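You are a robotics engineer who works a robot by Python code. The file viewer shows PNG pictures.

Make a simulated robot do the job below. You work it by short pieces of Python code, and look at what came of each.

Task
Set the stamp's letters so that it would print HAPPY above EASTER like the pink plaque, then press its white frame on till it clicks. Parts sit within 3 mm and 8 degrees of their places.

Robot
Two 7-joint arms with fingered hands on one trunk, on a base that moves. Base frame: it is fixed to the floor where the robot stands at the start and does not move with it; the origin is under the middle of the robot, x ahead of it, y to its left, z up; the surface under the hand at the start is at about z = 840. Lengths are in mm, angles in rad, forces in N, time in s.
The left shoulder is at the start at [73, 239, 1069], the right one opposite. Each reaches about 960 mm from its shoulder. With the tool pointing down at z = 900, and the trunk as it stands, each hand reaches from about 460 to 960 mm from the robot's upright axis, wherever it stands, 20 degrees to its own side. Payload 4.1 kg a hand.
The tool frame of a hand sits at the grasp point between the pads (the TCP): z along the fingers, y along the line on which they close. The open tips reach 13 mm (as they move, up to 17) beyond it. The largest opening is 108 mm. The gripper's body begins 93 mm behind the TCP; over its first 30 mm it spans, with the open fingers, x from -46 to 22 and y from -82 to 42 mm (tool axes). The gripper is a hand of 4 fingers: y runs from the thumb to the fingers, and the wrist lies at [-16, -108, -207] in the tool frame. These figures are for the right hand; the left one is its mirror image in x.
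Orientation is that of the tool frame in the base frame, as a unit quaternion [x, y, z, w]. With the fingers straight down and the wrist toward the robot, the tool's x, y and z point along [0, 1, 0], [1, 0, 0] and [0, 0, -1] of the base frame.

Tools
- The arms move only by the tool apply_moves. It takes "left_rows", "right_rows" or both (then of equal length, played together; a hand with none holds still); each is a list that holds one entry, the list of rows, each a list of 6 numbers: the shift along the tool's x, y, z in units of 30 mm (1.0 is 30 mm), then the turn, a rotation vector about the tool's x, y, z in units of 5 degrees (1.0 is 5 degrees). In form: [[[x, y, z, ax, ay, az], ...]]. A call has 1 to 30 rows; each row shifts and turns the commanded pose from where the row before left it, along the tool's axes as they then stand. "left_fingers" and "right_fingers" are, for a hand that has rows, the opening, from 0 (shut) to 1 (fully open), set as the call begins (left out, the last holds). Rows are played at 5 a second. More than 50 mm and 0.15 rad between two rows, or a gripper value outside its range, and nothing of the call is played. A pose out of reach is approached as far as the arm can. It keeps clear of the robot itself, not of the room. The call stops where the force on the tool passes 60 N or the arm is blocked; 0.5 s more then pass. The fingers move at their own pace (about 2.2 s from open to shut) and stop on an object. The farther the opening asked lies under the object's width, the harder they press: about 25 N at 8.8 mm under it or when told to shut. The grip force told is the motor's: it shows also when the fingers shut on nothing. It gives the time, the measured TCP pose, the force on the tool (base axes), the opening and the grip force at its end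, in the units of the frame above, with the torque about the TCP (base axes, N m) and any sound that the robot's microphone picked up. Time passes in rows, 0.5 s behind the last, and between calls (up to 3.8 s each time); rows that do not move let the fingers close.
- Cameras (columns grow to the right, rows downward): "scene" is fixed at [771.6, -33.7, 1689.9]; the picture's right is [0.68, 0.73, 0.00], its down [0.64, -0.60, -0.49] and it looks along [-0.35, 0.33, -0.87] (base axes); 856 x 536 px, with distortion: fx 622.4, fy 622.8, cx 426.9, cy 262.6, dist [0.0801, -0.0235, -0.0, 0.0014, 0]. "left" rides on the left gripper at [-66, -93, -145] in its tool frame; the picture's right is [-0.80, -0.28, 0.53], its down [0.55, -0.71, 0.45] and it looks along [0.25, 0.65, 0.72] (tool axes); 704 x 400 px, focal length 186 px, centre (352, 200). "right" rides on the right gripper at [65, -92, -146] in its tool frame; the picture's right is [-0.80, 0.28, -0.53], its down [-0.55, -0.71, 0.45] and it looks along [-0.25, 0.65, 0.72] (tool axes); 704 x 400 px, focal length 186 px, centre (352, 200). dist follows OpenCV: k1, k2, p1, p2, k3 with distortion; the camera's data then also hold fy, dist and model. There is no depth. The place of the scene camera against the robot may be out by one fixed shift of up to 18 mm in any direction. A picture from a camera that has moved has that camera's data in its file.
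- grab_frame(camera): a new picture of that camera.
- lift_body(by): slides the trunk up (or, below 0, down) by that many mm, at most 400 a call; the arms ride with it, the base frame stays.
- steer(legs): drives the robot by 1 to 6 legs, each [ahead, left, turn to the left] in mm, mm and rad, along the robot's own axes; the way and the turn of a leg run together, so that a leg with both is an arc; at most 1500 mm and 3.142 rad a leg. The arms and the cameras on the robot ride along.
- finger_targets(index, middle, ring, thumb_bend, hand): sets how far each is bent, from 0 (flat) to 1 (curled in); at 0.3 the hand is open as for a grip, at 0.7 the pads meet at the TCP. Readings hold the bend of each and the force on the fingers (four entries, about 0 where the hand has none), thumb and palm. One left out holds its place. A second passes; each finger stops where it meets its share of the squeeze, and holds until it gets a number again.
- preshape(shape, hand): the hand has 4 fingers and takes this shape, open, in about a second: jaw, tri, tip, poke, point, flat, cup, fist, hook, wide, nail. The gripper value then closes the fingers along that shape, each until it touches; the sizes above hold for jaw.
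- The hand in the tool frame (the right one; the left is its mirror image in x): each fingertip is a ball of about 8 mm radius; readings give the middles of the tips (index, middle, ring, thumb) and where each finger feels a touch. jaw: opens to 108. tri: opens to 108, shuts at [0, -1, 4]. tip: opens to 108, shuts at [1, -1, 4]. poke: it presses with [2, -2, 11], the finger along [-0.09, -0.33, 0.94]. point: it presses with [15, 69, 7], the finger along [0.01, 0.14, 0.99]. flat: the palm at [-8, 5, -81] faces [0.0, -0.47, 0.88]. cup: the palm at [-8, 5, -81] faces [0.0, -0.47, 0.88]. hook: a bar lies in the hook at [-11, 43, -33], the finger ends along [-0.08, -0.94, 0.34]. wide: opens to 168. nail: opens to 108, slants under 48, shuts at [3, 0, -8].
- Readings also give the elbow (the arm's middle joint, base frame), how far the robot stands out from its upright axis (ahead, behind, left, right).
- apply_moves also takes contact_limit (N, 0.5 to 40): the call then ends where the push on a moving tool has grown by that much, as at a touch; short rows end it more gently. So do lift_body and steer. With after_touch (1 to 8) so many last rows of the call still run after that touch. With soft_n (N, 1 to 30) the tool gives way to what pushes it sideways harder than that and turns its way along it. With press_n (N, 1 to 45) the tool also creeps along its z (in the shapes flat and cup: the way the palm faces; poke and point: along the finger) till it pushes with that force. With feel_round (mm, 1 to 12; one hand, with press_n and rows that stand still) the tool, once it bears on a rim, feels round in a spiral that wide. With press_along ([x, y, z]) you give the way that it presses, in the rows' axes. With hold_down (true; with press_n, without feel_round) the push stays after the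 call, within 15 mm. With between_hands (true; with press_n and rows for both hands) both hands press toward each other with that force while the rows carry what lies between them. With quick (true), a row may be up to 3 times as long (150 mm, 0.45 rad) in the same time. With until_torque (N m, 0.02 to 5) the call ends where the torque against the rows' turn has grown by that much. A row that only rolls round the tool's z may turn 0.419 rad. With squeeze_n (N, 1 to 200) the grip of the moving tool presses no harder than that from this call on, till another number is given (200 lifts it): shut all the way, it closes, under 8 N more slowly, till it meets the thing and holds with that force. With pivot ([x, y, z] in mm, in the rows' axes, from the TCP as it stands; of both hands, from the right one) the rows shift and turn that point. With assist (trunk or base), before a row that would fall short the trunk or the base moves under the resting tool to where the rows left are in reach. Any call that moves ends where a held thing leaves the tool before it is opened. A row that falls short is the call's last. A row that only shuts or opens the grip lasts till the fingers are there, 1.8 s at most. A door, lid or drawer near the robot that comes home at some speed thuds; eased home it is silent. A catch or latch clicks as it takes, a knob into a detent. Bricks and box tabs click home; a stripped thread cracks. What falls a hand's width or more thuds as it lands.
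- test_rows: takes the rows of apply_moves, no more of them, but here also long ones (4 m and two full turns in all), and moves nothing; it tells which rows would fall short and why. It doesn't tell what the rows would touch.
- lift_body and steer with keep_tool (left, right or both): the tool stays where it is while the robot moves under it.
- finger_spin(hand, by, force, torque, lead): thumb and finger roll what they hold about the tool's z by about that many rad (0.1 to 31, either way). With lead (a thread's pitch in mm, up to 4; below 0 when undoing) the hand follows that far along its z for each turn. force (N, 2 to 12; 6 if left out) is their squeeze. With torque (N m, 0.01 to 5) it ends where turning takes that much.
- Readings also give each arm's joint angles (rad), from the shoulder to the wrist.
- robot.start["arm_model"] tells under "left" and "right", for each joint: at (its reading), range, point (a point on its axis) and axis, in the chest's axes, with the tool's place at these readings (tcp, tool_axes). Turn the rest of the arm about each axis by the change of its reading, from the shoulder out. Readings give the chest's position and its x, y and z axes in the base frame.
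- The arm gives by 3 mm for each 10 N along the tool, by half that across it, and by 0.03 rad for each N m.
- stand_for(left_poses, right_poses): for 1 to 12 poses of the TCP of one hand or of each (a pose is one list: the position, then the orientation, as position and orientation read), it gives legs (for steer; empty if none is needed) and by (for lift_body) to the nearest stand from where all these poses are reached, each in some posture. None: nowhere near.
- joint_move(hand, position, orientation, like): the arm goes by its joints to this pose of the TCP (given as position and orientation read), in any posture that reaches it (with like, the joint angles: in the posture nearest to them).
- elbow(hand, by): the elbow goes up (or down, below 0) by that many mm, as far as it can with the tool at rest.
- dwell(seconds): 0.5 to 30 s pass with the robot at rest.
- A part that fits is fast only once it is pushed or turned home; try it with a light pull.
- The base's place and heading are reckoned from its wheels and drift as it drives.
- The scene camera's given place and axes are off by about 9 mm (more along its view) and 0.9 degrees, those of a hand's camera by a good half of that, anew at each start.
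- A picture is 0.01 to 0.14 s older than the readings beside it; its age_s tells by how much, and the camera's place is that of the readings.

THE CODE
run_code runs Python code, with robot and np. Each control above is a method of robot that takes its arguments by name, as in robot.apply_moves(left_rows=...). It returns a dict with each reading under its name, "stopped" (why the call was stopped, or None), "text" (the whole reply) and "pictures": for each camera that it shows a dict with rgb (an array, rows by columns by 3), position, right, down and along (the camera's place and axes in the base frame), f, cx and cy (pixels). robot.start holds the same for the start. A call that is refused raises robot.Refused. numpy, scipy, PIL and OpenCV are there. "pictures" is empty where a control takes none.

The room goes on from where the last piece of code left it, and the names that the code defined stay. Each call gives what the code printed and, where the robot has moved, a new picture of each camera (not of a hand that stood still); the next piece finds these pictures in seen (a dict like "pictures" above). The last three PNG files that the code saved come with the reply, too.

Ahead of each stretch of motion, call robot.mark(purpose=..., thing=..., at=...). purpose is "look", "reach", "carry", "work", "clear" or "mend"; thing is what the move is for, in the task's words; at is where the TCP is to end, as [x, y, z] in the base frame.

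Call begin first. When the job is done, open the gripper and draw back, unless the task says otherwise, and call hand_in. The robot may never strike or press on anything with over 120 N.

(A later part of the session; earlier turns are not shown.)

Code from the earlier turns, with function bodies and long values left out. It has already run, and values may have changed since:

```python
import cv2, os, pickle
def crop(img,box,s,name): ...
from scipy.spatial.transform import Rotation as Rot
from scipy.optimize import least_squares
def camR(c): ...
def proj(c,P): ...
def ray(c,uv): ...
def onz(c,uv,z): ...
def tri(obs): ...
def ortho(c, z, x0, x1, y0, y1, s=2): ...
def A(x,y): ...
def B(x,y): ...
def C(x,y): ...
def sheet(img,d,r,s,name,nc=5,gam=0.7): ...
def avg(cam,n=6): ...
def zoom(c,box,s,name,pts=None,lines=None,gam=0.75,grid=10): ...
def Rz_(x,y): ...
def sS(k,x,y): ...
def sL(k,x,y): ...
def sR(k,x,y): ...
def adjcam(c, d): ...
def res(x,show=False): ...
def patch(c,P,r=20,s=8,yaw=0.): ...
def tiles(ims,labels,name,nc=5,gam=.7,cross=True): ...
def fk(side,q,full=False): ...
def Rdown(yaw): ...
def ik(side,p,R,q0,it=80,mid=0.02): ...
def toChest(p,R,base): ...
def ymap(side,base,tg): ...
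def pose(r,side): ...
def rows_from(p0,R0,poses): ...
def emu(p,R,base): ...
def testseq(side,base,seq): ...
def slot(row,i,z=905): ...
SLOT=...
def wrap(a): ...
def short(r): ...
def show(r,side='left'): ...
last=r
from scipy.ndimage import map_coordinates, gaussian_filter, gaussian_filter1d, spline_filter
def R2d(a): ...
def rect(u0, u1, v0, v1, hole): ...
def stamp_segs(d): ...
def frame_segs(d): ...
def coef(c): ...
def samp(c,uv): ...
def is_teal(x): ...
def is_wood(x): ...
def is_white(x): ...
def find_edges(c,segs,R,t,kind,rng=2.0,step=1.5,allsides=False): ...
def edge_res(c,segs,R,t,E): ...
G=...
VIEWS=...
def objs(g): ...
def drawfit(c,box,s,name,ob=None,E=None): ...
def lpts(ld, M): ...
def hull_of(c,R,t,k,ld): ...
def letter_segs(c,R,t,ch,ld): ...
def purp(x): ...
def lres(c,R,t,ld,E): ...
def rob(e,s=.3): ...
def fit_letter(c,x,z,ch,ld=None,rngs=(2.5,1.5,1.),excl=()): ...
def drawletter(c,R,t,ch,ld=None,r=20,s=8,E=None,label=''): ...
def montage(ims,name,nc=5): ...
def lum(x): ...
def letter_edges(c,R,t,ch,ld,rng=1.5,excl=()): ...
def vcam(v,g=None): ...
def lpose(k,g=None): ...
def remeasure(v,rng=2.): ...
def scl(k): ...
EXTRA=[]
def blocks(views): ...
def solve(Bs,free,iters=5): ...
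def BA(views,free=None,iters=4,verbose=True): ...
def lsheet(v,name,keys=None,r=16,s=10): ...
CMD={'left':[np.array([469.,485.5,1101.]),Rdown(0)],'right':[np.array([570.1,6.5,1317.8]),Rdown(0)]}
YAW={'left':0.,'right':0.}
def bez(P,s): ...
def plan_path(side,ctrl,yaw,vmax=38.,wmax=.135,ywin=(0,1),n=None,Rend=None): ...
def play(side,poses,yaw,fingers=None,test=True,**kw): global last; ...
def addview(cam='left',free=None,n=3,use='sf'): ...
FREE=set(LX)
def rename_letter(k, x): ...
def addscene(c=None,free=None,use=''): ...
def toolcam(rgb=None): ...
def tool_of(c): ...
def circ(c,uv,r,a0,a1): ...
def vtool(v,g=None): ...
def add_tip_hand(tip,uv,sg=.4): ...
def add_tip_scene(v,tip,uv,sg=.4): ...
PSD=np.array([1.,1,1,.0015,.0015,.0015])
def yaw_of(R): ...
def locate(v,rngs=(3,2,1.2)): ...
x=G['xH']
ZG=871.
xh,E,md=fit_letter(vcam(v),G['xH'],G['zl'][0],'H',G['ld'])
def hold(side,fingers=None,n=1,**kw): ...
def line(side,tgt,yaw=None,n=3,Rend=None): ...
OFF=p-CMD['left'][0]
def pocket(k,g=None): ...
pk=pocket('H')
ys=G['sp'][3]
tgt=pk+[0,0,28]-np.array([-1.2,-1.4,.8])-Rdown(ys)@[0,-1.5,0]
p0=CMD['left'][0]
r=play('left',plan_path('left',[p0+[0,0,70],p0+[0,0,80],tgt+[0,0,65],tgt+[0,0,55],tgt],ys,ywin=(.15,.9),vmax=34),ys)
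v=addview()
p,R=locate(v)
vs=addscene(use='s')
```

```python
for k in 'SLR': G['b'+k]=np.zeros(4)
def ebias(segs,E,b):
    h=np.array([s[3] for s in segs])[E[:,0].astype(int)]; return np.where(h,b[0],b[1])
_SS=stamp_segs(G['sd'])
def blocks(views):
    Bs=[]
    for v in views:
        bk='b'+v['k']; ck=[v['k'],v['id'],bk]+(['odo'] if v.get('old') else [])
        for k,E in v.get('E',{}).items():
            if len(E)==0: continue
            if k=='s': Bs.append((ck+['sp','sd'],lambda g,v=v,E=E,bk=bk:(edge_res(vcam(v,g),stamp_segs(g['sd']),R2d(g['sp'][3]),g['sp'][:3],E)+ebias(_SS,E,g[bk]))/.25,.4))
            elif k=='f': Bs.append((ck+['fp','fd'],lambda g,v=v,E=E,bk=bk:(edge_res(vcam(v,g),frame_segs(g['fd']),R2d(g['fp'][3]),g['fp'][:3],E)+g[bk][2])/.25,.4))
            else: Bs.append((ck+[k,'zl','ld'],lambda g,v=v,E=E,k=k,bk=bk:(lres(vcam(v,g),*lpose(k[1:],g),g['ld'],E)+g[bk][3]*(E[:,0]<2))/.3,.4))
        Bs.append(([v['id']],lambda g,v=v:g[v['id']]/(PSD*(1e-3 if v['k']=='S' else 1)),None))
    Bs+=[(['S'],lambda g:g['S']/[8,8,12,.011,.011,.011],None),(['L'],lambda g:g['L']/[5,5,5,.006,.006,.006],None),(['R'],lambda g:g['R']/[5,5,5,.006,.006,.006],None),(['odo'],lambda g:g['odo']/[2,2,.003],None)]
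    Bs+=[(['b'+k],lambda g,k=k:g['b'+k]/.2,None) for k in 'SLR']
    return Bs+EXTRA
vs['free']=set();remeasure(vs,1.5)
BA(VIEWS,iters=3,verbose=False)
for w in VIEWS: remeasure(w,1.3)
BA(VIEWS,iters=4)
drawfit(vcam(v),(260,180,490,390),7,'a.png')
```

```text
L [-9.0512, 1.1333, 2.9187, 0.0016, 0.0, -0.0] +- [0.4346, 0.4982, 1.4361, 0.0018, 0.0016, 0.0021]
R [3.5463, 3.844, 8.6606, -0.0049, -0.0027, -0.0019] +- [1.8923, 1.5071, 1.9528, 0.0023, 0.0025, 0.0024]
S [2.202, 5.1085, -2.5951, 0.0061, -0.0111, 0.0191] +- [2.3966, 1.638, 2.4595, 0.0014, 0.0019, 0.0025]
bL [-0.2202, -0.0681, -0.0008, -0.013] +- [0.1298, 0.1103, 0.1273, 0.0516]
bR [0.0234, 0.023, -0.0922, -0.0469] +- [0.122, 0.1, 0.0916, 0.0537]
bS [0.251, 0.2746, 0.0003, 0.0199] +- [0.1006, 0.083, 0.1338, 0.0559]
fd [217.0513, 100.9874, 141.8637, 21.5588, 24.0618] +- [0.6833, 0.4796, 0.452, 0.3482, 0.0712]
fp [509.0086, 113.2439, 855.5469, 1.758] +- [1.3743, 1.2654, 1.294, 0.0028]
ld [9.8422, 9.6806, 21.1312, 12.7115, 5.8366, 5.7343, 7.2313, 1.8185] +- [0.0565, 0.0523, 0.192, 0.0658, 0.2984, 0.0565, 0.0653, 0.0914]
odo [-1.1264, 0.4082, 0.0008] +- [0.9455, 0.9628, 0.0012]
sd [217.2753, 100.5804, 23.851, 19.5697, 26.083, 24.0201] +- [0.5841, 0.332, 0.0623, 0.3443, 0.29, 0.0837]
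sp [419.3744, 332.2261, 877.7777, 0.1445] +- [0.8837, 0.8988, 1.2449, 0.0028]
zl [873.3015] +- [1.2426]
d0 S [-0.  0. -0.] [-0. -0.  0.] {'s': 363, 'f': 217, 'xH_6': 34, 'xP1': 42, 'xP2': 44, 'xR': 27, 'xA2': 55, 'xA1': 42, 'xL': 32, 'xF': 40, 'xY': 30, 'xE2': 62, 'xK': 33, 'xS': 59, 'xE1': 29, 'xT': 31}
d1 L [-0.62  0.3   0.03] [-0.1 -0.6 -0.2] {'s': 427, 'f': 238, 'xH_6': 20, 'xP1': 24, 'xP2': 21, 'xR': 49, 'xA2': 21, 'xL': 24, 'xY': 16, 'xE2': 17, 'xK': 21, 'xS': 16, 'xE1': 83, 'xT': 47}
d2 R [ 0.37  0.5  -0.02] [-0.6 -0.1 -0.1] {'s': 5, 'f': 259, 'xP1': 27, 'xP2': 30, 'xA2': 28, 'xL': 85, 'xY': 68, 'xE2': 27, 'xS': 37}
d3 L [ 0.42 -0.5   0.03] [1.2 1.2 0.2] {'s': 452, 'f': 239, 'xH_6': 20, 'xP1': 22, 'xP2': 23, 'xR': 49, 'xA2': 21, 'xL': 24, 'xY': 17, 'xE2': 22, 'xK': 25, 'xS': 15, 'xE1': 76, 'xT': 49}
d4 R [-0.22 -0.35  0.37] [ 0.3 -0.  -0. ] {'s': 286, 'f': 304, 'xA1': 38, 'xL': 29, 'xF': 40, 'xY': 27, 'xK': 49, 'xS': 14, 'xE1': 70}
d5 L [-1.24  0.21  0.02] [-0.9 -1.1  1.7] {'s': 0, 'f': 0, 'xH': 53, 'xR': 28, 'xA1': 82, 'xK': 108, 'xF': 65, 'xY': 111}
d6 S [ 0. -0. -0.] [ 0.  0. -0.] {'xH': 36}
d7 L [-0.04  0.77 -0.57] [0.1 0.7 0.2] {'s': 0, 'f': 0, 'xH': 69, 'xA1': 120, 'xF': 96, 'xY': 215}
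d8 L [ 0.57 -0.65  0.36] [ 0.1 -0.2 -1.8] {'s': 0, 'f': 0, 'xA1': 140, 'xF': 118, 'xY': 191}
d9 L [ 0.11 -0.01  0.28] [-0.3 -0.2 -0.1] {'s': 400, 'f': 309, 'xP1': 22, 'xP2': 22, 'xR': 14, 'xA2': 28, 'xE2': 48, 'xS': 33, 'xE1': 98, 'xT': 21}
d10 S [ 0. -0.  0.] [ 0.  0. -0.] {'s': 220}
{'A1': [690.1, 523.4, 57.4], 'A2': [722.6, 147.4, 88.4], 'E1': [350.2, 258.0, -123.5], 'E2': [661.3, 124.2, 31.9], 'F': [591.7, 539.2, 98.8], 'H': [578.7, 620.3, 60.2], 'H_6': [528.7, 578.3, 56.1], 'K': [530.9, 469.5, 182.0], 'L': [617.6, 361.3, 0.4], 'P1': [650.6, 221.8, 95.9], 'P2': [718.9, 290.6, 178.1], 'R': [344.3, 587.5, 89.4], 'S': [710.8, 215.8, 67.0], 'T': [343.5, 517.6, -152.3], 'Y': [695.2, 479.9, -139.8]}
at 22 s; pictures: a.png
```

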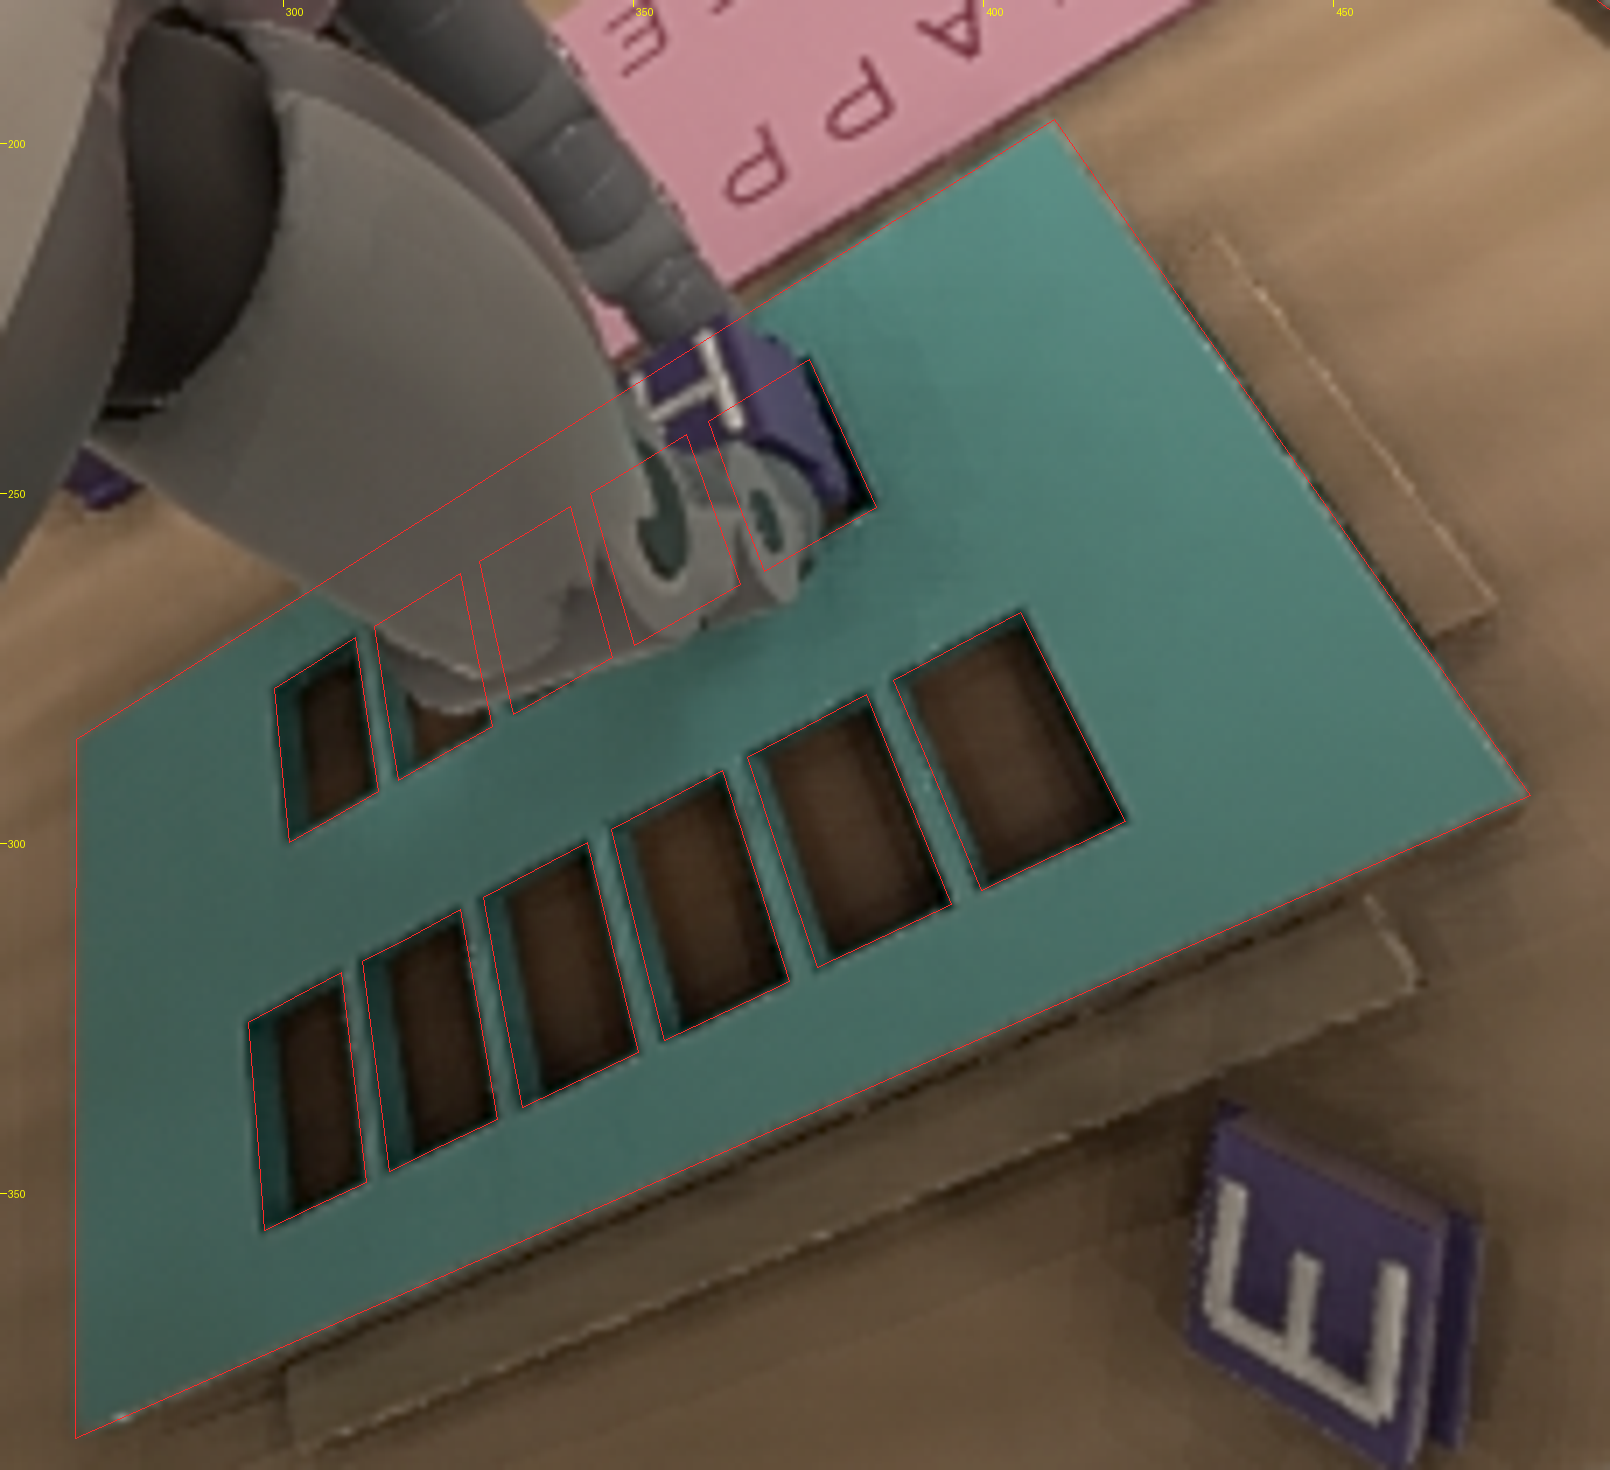

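```python
SPH=np.array([[np.sin(a)*np.cos(b),np.sin(a)*np.sin(b),np.cos(a)] for a in np.linspace(0,np.pi,9) for b in np.linspace(0,2*np.pi,16,endpoint=False)])
THUMB=np.array([[330,205],[347.5,233],[353,242],[357,244.5],[363,242],[370,243.5],[375,247],[377,254],[372,268],[330,280]],np.float32).reshape(-1,1,2)
def held_edges(c,R,t,ch,ld,rng,excl):
    out=[];ts=np.arange(-rng-1.5,rng+1.501,.25); hs=[hull_of(c,R,t,k,ld) for k in(0,1)]
    for a,b in letter_segs(c,R,t,ch,ld):
        k=int(a[0]); ua,ub=proj(c,lpts(ld,np.array([a,b]))@R.T+t); ln=np.linalg.norm(ub-ua)
        m=max(int(ln),1); f=(np.arange(m)+.5)/m; tr=1.0 if ch!='S' or k<2 else 0; f=f[(f*ln>tr)&((1-f)*ln>tr)]
        if len(f)==0: continue
        M=a+f[:,None]*(b-a); uv=proj(c,lpts(ld,M)@R.T+t); d=(ub-ua)/ln; n=np.array([-d[1],d[0]])
        if k<2 and n@(uv[0]-hs[k][:,0].mean(0))<0: n=-n
        pr=samp(c,uv[:,None]+ts[None,:,None]*n); Y=lum(pr)
        if k<2:
            gy=gaussian_filter1d(Y,1.2,axis=1,order=1)*4; gp=-gaussian_filter1d(purp(pr),1.2,axis=1,order=1)*4
            g=np.hypot(gy,.8*np.maximum(gp,0))
        else: g=gaussian_filter1d(Y,2.0,axis=1)
        for i in range(len(f)):
            pt=(float(uv[i,0]),float(uv[i,1]))
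            if any(cv2.pointPolygonTest(e,pt,True)>-1.2 for e in excl): continue
            if k<2 and cv2.pointPolygonTest(hs[1-k],pt,True)>(.2 if k==0 else -.5): continue
            j=6+np.argmax(g[i,6:-6])
            if j<=6 or j>=len(ts)-7: continue
            if k<2:
                if g[i,j]<7 or purp(pr[i,j-6])<6 or purp(pr[i,j+6])>.5*purp(pr[i,j-6]): continue
            else:
                if g[i,j]-max(g[i,j-6],g[i,j+6])<8 or max(purp(pr[i,j-6]),purp(pr[i,j+6]))<3: continue
            off=ts[j]+.125*(g[i,j-1]-g[i,j+1])/(g[i,j-1]-2*g[i,j]+g[i,j+1])
            out.append((*M[i],*(uv[i]+off*n),*n))
    return np.array(out).reshape(-1,8)
def Rgrip(g):
    # letter axes in the tool frame for a hand yaw g degrees off the letter's up
    return Rdown(np.radians(g)).T
def fit_held(v,vs,k,g,x0=None,name='a.png',rngs=(2.5,1.5,1.,1.)):
    p,R=vtool(v); tips=[np.array(last['left_fingertips'][i]) for i in(0,3)]
    cams=[vcam(v)];ex=[[THUMB]]
    mid=(tips[0]+tips[1])/2
    if vs is not None:
        c=vcam(vs); e=[]
        for tp,sg in zip(tips,(1,-1)):
            if (R.T@(c['position']-p))[1]*sg>0:
                e.append(cv2.convexHull(proj(c,np.r_[tp+SPH*7.2,tp+[0,sg*16,-14]+SPH*10]@R.T+p).astype(np.float32)))
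        cams.append(c);ex.append(e)
    xp=np.r_[mid[0],mid[1]+1,-2.,0,0,0]; x=xp.copy() if x0 is None else np.array(x0)
    def PR(x): return R@Rot.from_rotvec(x[3:]).as_matrix()@Rgrip(g),p+R@x[:3]
    for rng in rngs:
        Es=[held_edges(c,*PR(x),k[0],G['ld'],rng,e) for c,e in zip(cams,ex)]
        f=lambda y:np.concatenate([.5*rob(lres(c,*PR(y),G['ld'],E),.2*rng+.1) for c,E in zip(cams,Es)]+[(y-xp)/[2,2,1.5,.05,.05,.05]])
        o=least_squares(f,x,x_scale=[1,1,1,.05,.05,.05]);x=o.x
    sd=np.sqrt(np.diag(np.linalg.inv(o.jac.T@o.jac)))
    Rl,tl=PR(x); bot=tl+Rl@[0,0,-G['ld'][2]]
    print('in tool',x[:3].round(2),np.degrees(x[3:]).round(1),'+-',sd[:3].round(2),np.degrees(sd[3:]).round(1),[len(E) for E in Es])
    Rs=R2d(G['sp'][3]); print('foot - pocket (u,v,z)',(Rs.T@(bot-pocket(k))).round(2),'rot',np.degrees(Rot.from_matrix(Rs.T@Rl).as_rotvec()).round(1))
    montage([drawletter(c,Rl,tl,k[0],G['ld'],r=24,s=14,E=E) for c,E in zip(cams,Es)],name,2)
    return x,Rl,bot
xi,Rl,bot=fit_held(v,vs,'H',0)
_=fit_held(v,None,'H',0,name='b.png')
```

```text
in tool [ 0.85 -1.8  -2.68] [0.9 0.7 0.2] +- [0.21 0.24 0.4 ] [1.7 1.2 1.4] [36, 23]
foot - pocket (u,v,z) [-1.   -0.22  8.95] rot [ 0.5  0.9 -0.3]
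in tool [ 0.87 -1.63 -2.37] [0.3 1.1 0. ] +- [0.48 0.81 1.25] [1.8 1.1 1.3] [37]
foot - pocket (u,v,z) [-0.61 -0.07  8.65] rot [ 0.9  0.3 -0.2]
at 22 s; pictures: a.png, b.png
```

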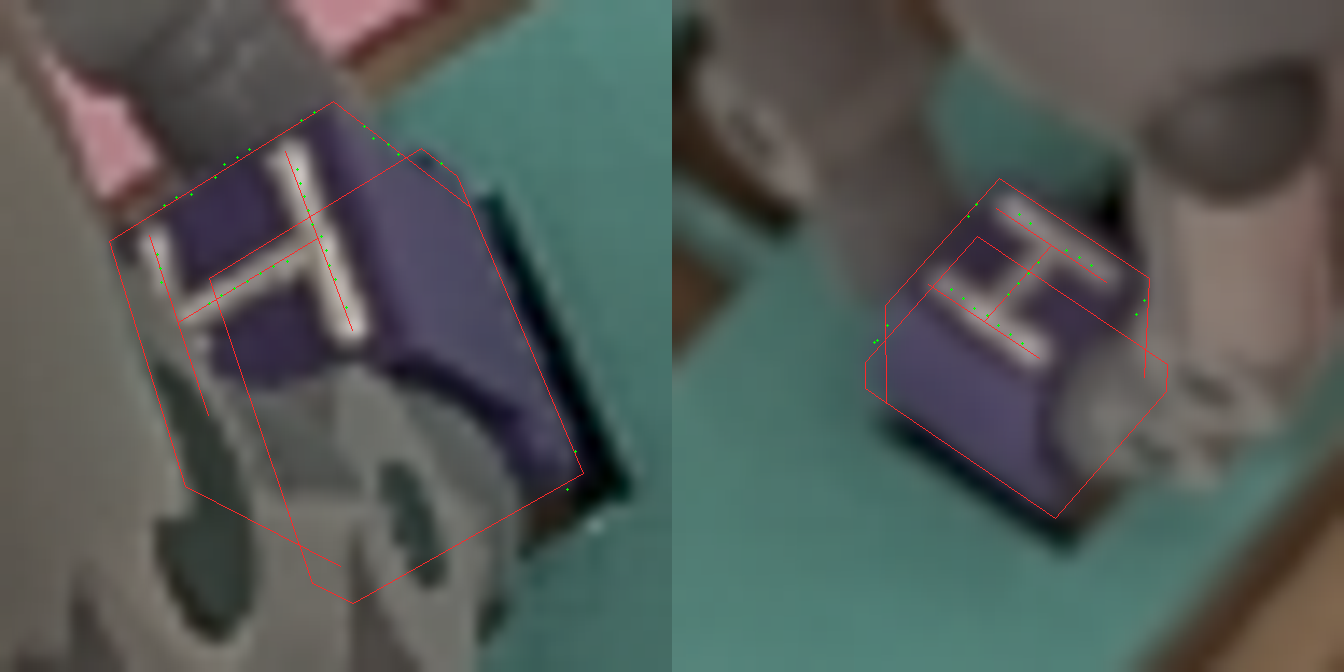

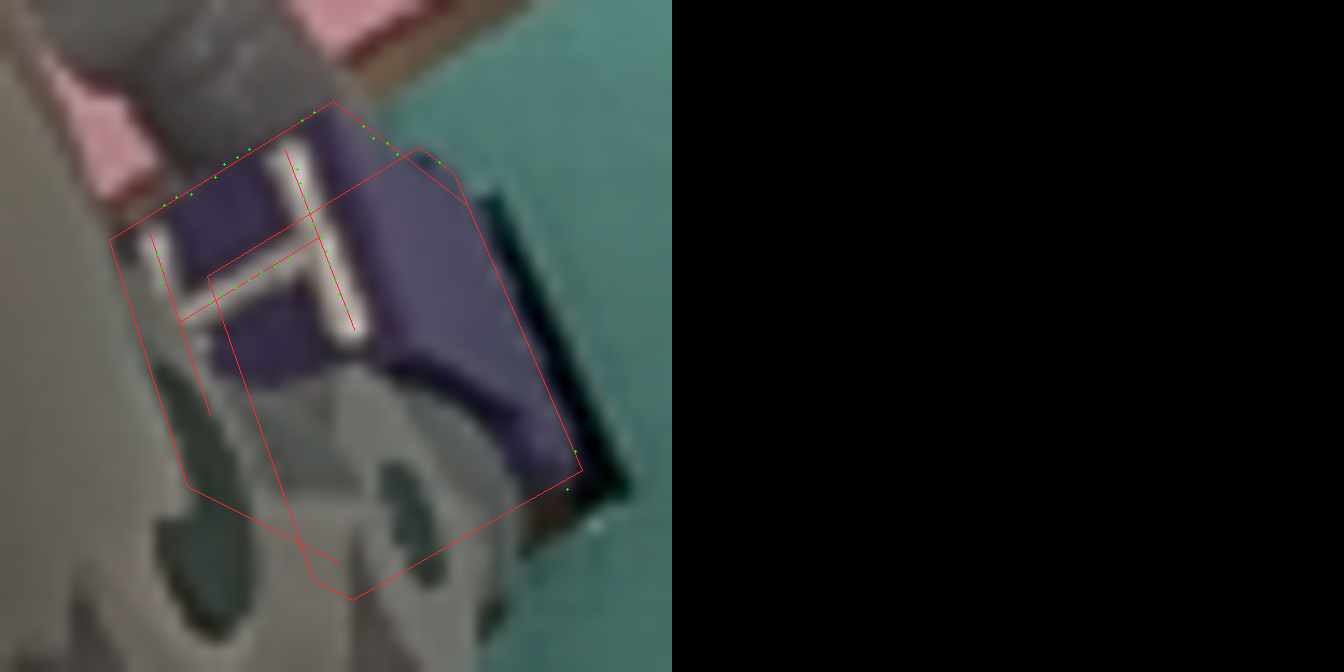

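```python
import inspect
def held_edges(c,R,t,ch,ld,rng,excl):
    out=[];ts=np.arange(-rng-2,rng+2.001,.25); hs=[hull_of(c,R,t,k,ld) for k in(0,1)]
    for a,b in letter_segs(c,R,t,ch,ld):
        k=int(a[0]); ua,ub=proj(c,lpts(ld,np.array([a,b]))@R.T+t); ln=np.linalg.norm(ub-ua)
        m=max(int(ln),1); f=(np.arange(m)+.5)/m; tr=1.0 if ch!='S' or k<2 else 0; f=f[(f*ln>tr)&((1-f)*ln>tr)]
        if len(f)==0: continue
        M=a+f[:,None]*(b-a); uv=proj(c,lpts(ld,M)@R.T+t); d=(ub-ua)/ln; n=np.array([-d[1],d[0]])
        if k<2 and n@(uv[0]-hs[k][:,0].mean(0))<0: n=-n
        pr=samp(c,uv[:,None]+ts[None,:,None]*n); Y=lum(pr)
        if k<2:
            gy=gaussian_filter1d(Y,1.2,axis=1,order=1)*4; gp=-gaussian_filter1d(purp(pr),1.2,axis=1,order=1)*4
            g=np.hypot(gy,.8*np.maximum(gp,0))
        else: g=gaussian_filter1d(Y,2.0,axis=1)
        for i in range(len(f)):
            pt=(float(uv[i,0]),float(uv[i,1]))
            if any(cv2.pointPolygonTest(e,pt,True)>-1.2 for e in excl): continue
            if k<2 and cv2.pointPolygonTest(hs[1-k],pt,True)>(.3 if k==0 else 0.15): continue
            j=8+np.argmax(g[i,8:-8])
            if j<=8 or j>=len(ts)-9: continue
            if k<2:
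                if g[i,j]<7 or purp(pr[i,j-7])<5 or purp(pr[i,j+7])>.7*purp(pr[i,j-7]): continue
            else:
                if g[i,j]-max(g[i,j-7],g[i,j+7])<8 or max(purp(pr[i,j-8]),purp(pr[i,j+8]))<2: continue
            off=ts[j]+.125*(g[i,j-1]-g[i,j+1])/(g[i,j-1]-2*g[i,j]+g[i,j+1])
            out.append((*M[i],*(uv[i]+off*n),*n))
    return np.array(out).reshape(-1,8)
xi,Rl,bot=fit_held(v,vs,'H',0)
```

```text
in tool [ 0.25 -1.81 -2.62] [ 1.1 -5.7  0.3] +- [0.21 0.26 0.42] [1.7 0.6 1.3] [56, 33]
foot - pocket (u,v,z) [-1.09 -3.2   9.01] rot [-5.9  1.1 -0.5]
at 22 s; pictures: a.png
```

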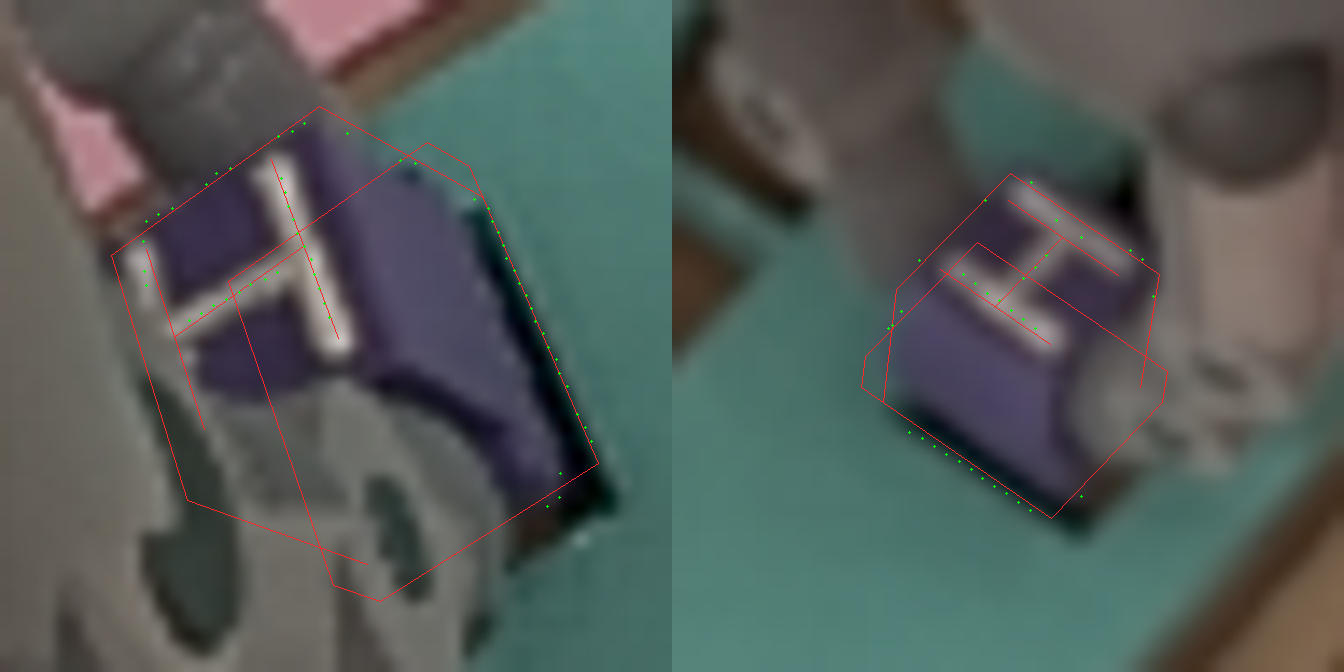

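```python
def held_edges(c,R,t,ch,ld,rng,excl):
    out=[];ts=np.arange(-rng-2,rng+2.001,.25); hs=[hull_of(c,R,t,k,ld) for k in(0,1)]
    for a,b in letter_segs(c,R,t,ch,ld):
        k=int(a[0]); ua,ub=proj(c,lpts(ld,np.array([a,b]))@R.T+t); ln=np.linalg.norm(ub-ua)
        m=max(int(ln),1); f=(np.arange(m)+.5)/m; tr=1.0 if ch!='S' or k<2 else 0; f=f[(f*ln>tr)&((1-f)*ln>tr)]
        if len(f)==0: continue
        M=a+f[:,None]*(b-a); uv=proj(c,lpts(ld,M)@R.T+t); d=(ub-ua)/ln; n=np.array([-d[1],d[0]])
        if k<2 and n@(uv[0]-hs[k][:,0].mean(0))<0: n=-n
        pr=samp(c,uv[:,None]+ts[None,:,None]*n); Y=lum(pr); Pp=purp(pr)
        if k<2:
            gy=gaussian_filter1d(Y,1.2,axis=1,order=1)*4; gp=-gaussian_filter1d(Pp,1.2,axis=1,order=1)*4
            g=np.hypot(gy,.8*np.maximum(gp,0))
        else: g=gaussian_filter1d(Y,2.0,axis=1)
        for i in range(len(f)):
            pt=(float(uv[i,0]),float(uv[i,1]))
            if any(cv2.pointPolygonTest(e,pt,True)>-1.2 for e in excl): continue
            if k<2 and cv2.pointPolygonTest(hs[1-k],pt,True)>(.3 if k==0 else 0.15): continue
            js=[j for j in range(8,len(ts)-8) if g[i,j]>g[i,j-1] and g[i,j]>=g[i,j+1]]
            if k<2: js=[j for j in js if g[i,j]>8 and Pp[i,j-4]>5 and pr[i,j-4,0]>pr[i,j-4,1] and 18<Y[i,j-4]<85 and Pp[i,j+7]<.7*Pp[i,j-6]]
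            else: js=[j for j in js if g[i,j]-max(g[i,j-7],g[i,j+7])>8 and max(Pp[i,j-8],Pp[i,j+8])>2]
            if not js: continue
            j=max(js,key=lambda j:g[i,j]*np.exp(-(ts[j]/rng)**2))
            off=ts[j]+.125*(g[i,j-1]-g[i,j+1])/(g[i,j-1]-2*g[i,j]+g[i,j+1])
            out.append((*M[i],*(uv[i]+off*n),*n))
    return np.array(out).reshape(-1,8)
xi,Rl,bot=fit_held(v,vs,'H',0,rngs=(2,1.5,1,1))
```

```text
in tool [ 0.82 -1.83 -2.69] [0.9 0.5 0.1] +- [0.21 0.24 0.4 ] [1.7 0.7 1.2] [49, 36]
foot - pocket (u,v,z) [-1.04 -0.35  8.96] rot [ 0.3  0.9 -0.2]
at 22 s; pictures: a.png
```

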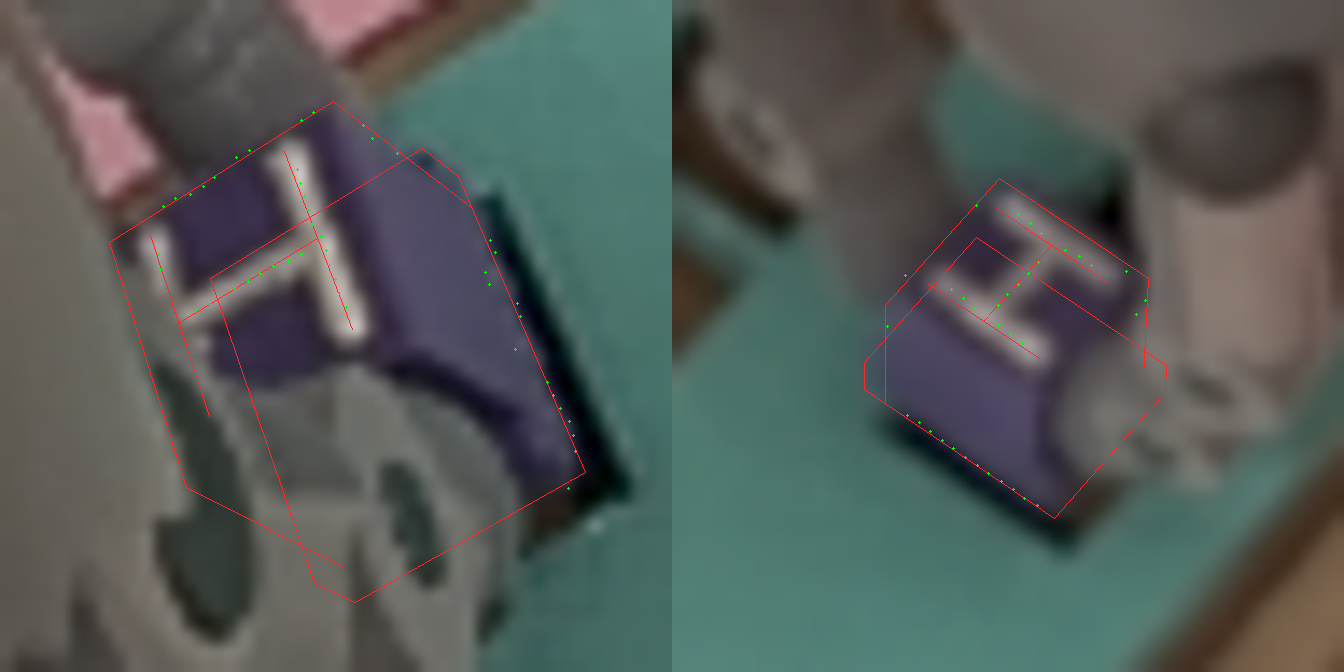

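```python
def insert(k,Rl,bot,depth=7.,dyaw=None,lim=3.5,du=0.,dv=0.):
    Rs=R2d(G['sp'][3]); e=pocket(k)+Rs@[du,dv,0]-bot; p0,R0=CMD['left']; h=-e[2]
    dy=-Rot.from_matrix(Rs.T@Rl).as_rotvec()[2] if dyaw is None else dyaw
    R1=R2d(dy)@R0; ps=[]
    n=max(2,int(np.ceil((h-1.5)/4.8)))
    for i in range(1,n+1):
        w=min(1,i/min(n,2)); ps.append((p0+np.r_[e[:2]*w,-(h-1.5)*i/n],R2d(dy*w)@R0))
    m=int(np.ceil((depth+1.5)/1.5))
    for i in range(1,m+1): ps.append((p0+np.r_[e[:2],-(h-1.5)-(depth+1.5)*i/m],R1))
    return play('left',ps,YAW['left']+dy,contact_limit=lim)
r=insert('H',Rl,bot,du=-.15)
v=addview(); p,R=locate(v); vs=addscene(use='')
xi2,Rl,bot=fit_held(v,vs,'H',0,x0=xi,rngs=(1.5,1,1))
```

```text
t 23.4 rows 8 stop stopped in row 6 (left hand): the force on the tool changed by as much as was asked; the commanded pose now lies on the row's line, as far along as the tool got | cmd [453.8 290.7 887.5] read-cmd [-3.3 -1.2  9.7] rot [-4.  1. -4.] F [-0.3, 0.0, 0.2] w 13.6 g 7.6
   {"left joints allow a turn about the tool's z of": [4.538, -0.698], 'stopped in row 6 (left hand)': "the force on the tool changed by as much as was asked; the commanded pose now lies on the row's line, as far along as the tool got"}
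   tips [-0.7, 12.7, 3.9] [1.2, -18.1, 2.4] q [0.257, 0.986, -0.731, 2.328, 0.272, -1.445, 1.237]
tool [452.38 288.48 895.99] tool-cmd [ 1.88 -1.02 -1.21] rot [-3.6  0.5 -4.6] d [ 0.61 -0.29  0.26] [-0.3  0.9 -1.1] {'s': 392, 'f': 311, 'xP1': 23, 'xP2': 22, 'xA2': 26, 'xE2': 45, 'xS': 32, 'xE1': 101, 'xT': 19}
in tool [ 1.11 -1.63 -2.45] [-1.  -0.   0.2] +- [0.23 0.25 0.43] [1.8 0.7 1.2] [48, 23]
foot - pocket (u,v,z) [ 1.05  0.69 -0.47] rot [-0.2 -0.9 -0.3]
at 23 s; pictures: scene, left, a.png
```

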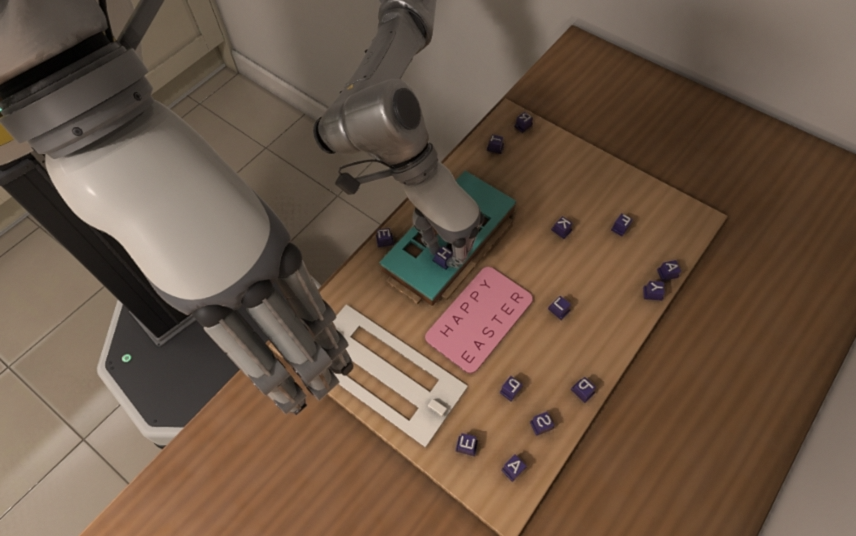

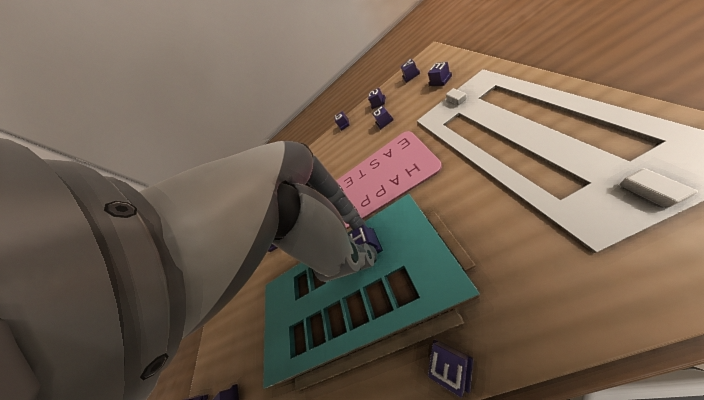

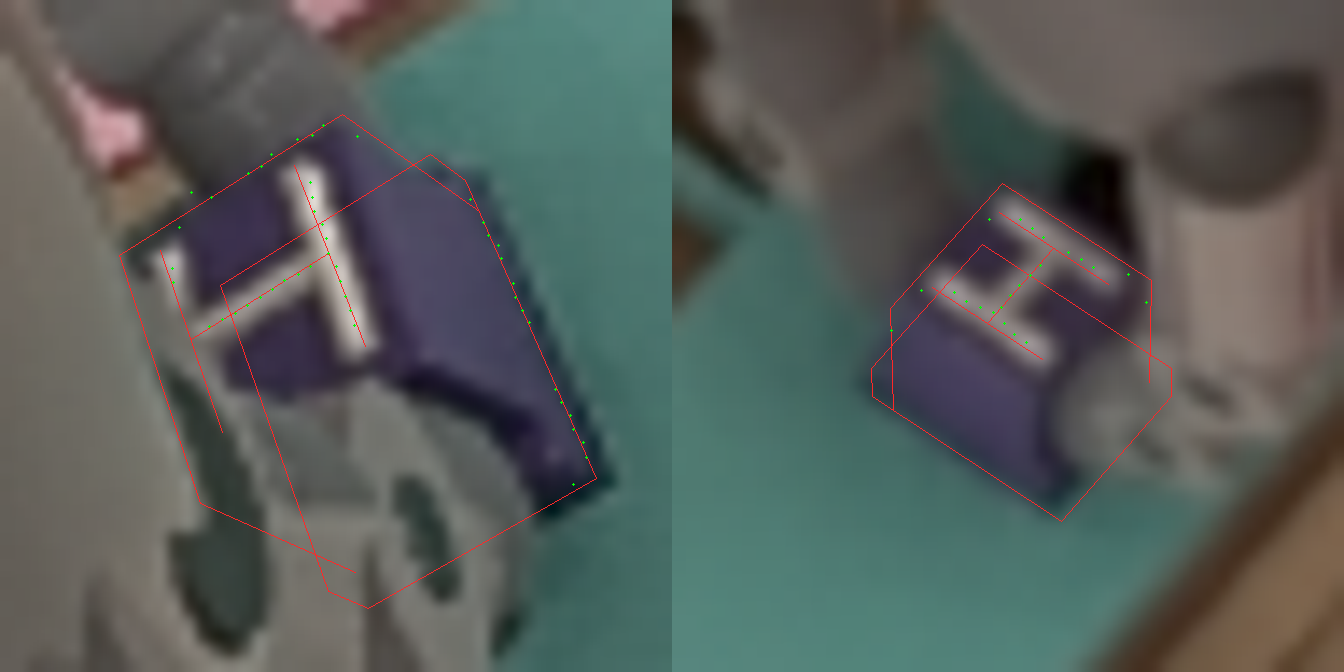

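```python
CMD['left'][0]=np.array([453.8,290.7,894.7])
def nudge_down(du,dv,dyaw=0.,depth=7.,lim=3.5,up=.3):
    Rs=R2d(G['sp'][3]); p0,R0=CMD['left']; e=Rs@[du,dv,0]; R1=R2d(dyaw)@R0
    ps=[(p0+e+[0,0,up],R1)]; m=int(np.ceil(depth/1.5))
    ps+=[(p0+e-[0,0,depth*i/m],R1) for i in range(1,m+1)]
    r=play('left',ps,YAW['left']+dyaw,contact_limit=lim)
    if r['stopped']: CMD['left'][0][:2]=ps[-1][0][:2]
    return r
r=nudge_down(-.7,-.65)
v=addview(); p,R=locate(v); vs=addscene(use='')
xi2,Rl,bot=fit_held(v,vs,'H',0,x0=xi,rngs=(1.5,1,1))
```

```text
t 25.2 rows 6 stop stopped in row 6 (left hand): the force on the tool changed by as much as was asked; the commanded pose now lies on the row's line, as far along as the tool got | cmd [453.2 290.  887.7] read-cmd [-3.1 -0.8  5.4] rot [-4. -2. -4.] F [0.3, -1.3, 0.7] w 13.6 g 8.4
   {"left joints allow a turn about the tool's z of": [4.538, -0.698], 'stopped in row 6 (left hand)': "the force on the tool changed by as much as was asked; the commanded pose now lies on the row's line, as far along as the tool got"}
   tips [-0.7, 12.7, 3.9] [1.2, -18.1, 2.4] q [0.25, 0.981, -0.735, 2.321, 0.262, -1.438, 1.236]
tool [452.3  288.17 891.82] tool-cmd [-0.91 -1.78 -1.28] rot [-3.8  0.1 -4.7] d [-0.46 -0.39 -0.42] [-0.4 -0.3 -2.3] {'s': 388, 'f': 311, 'xP1': 23, 'xP2': 23, 'xA2': 32, 'xE2': 47, 'xS': 35, 'xE1': 88, 'xT': 18}
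in tool [ 1.21 -1.77 -2.76] [-0.5  3.8  0.8] +- [0.24 0.28 0.46] [1.8 0.9 1.5] [38, 23]
foot - pocket (u,v,z) [ 0.61  1.9  -4.29] rot [ 3.6 -0.4 -0.8]
at 25 s; pictures: scene, left, a.png
```

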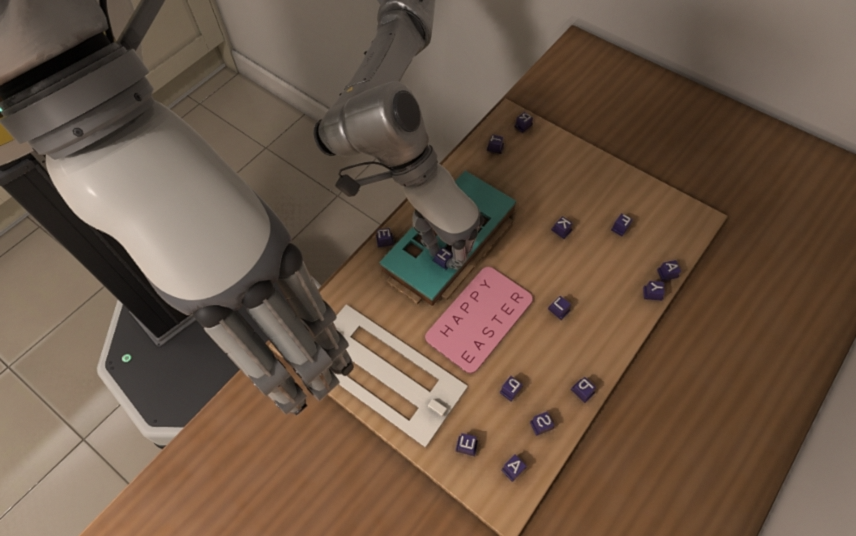

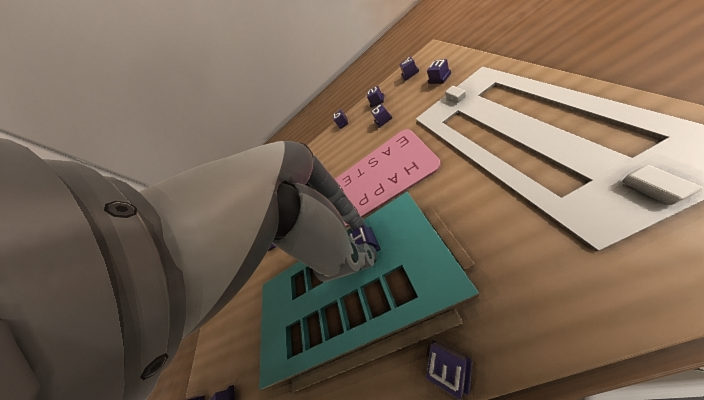

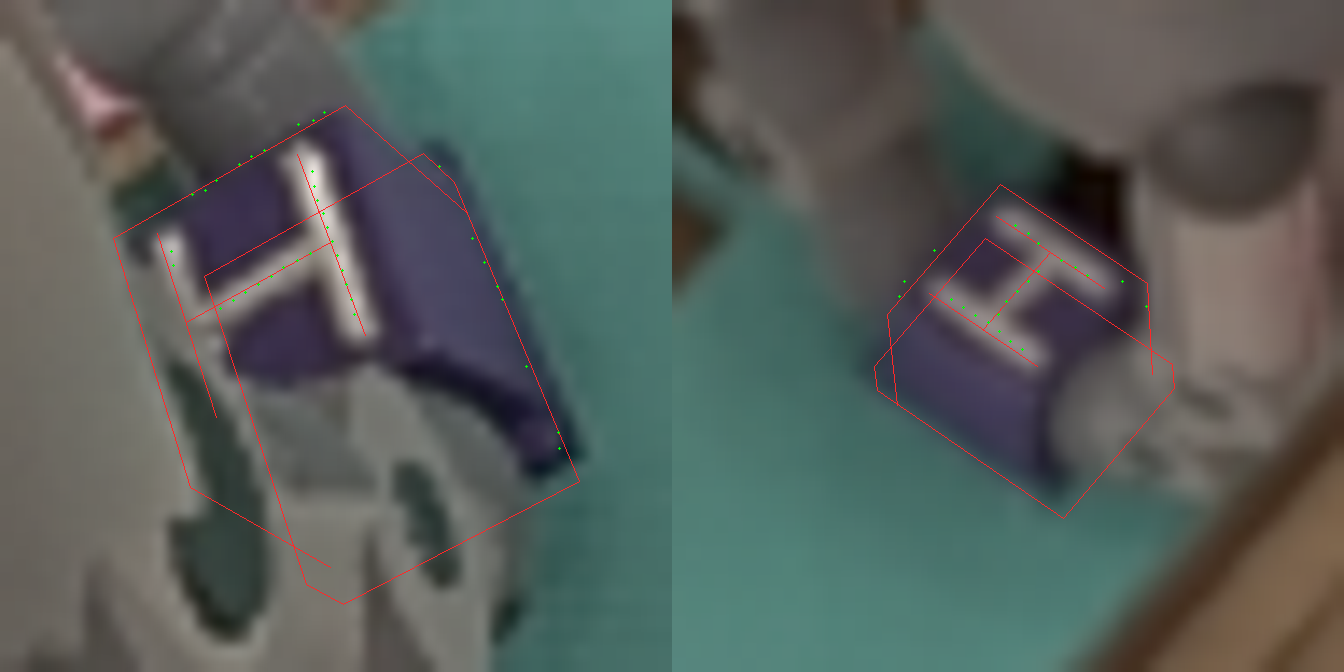

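```python
def onplane(c,uv,p,R,x):
    d=R.T@ray(c,uv);o=R.T@(c['position']-p);return o+d*(x-o[0])/d[0]
cS=vcam(VIEWS[0])
for nm,vv,pts_ in [('open39',VIEWS[5],{'tip':((626.8,160.9),0),'DIP':((637.5,158.4),-8),'PIP':((647.7,147.9),-8),'IP':((590,162.2),-7),'MCP':((591,150),-9)}),('grip',VIEWS[8],{'DIP':((667.8,184.5),-8),'PIP':((679.7,174.5),-8),'IP':((637.2,188.3),-7)})]:
    p_,R_=vtool(vv); print(nm,{k:onplane(cS,uv,p_,R_,x).round(1).tolist() for k,(uv,x) in pts_.items()})
c=vcam(v); segs=stamp_segs(G['sd'])[24:]
ims=[]
for d in (4,5,6):
    ims.append(zoom(c,(280,305,345,365),9,None,lines=[proj(c,np.array([np.r_[a,-d],np.r_[b,-d]])@R2d(G['sp'][3]).T+G['sp'][:3]) for a,b,n,h in segs],grid=0))
montage(ims,'a.png',3)
```

```text
open39 {'tip': [0.0, 27.2, 3.6], 'DIP': [-8.0, 37.5, -9.5], 'PIP': [-8.0, 46.6, -31.6], 'IP': [-7.0, -37.7, -17.9], 'MCP': [-9.0, -43.9, -49.8]}
grip {'DIP': [-8.0, 24.7, -8.1], 'PIP': [-8.0, 36.5, -29.6], 'IP': [-7.0, -27.3, -15.0]}
at 25 s; pictures: a.png
```

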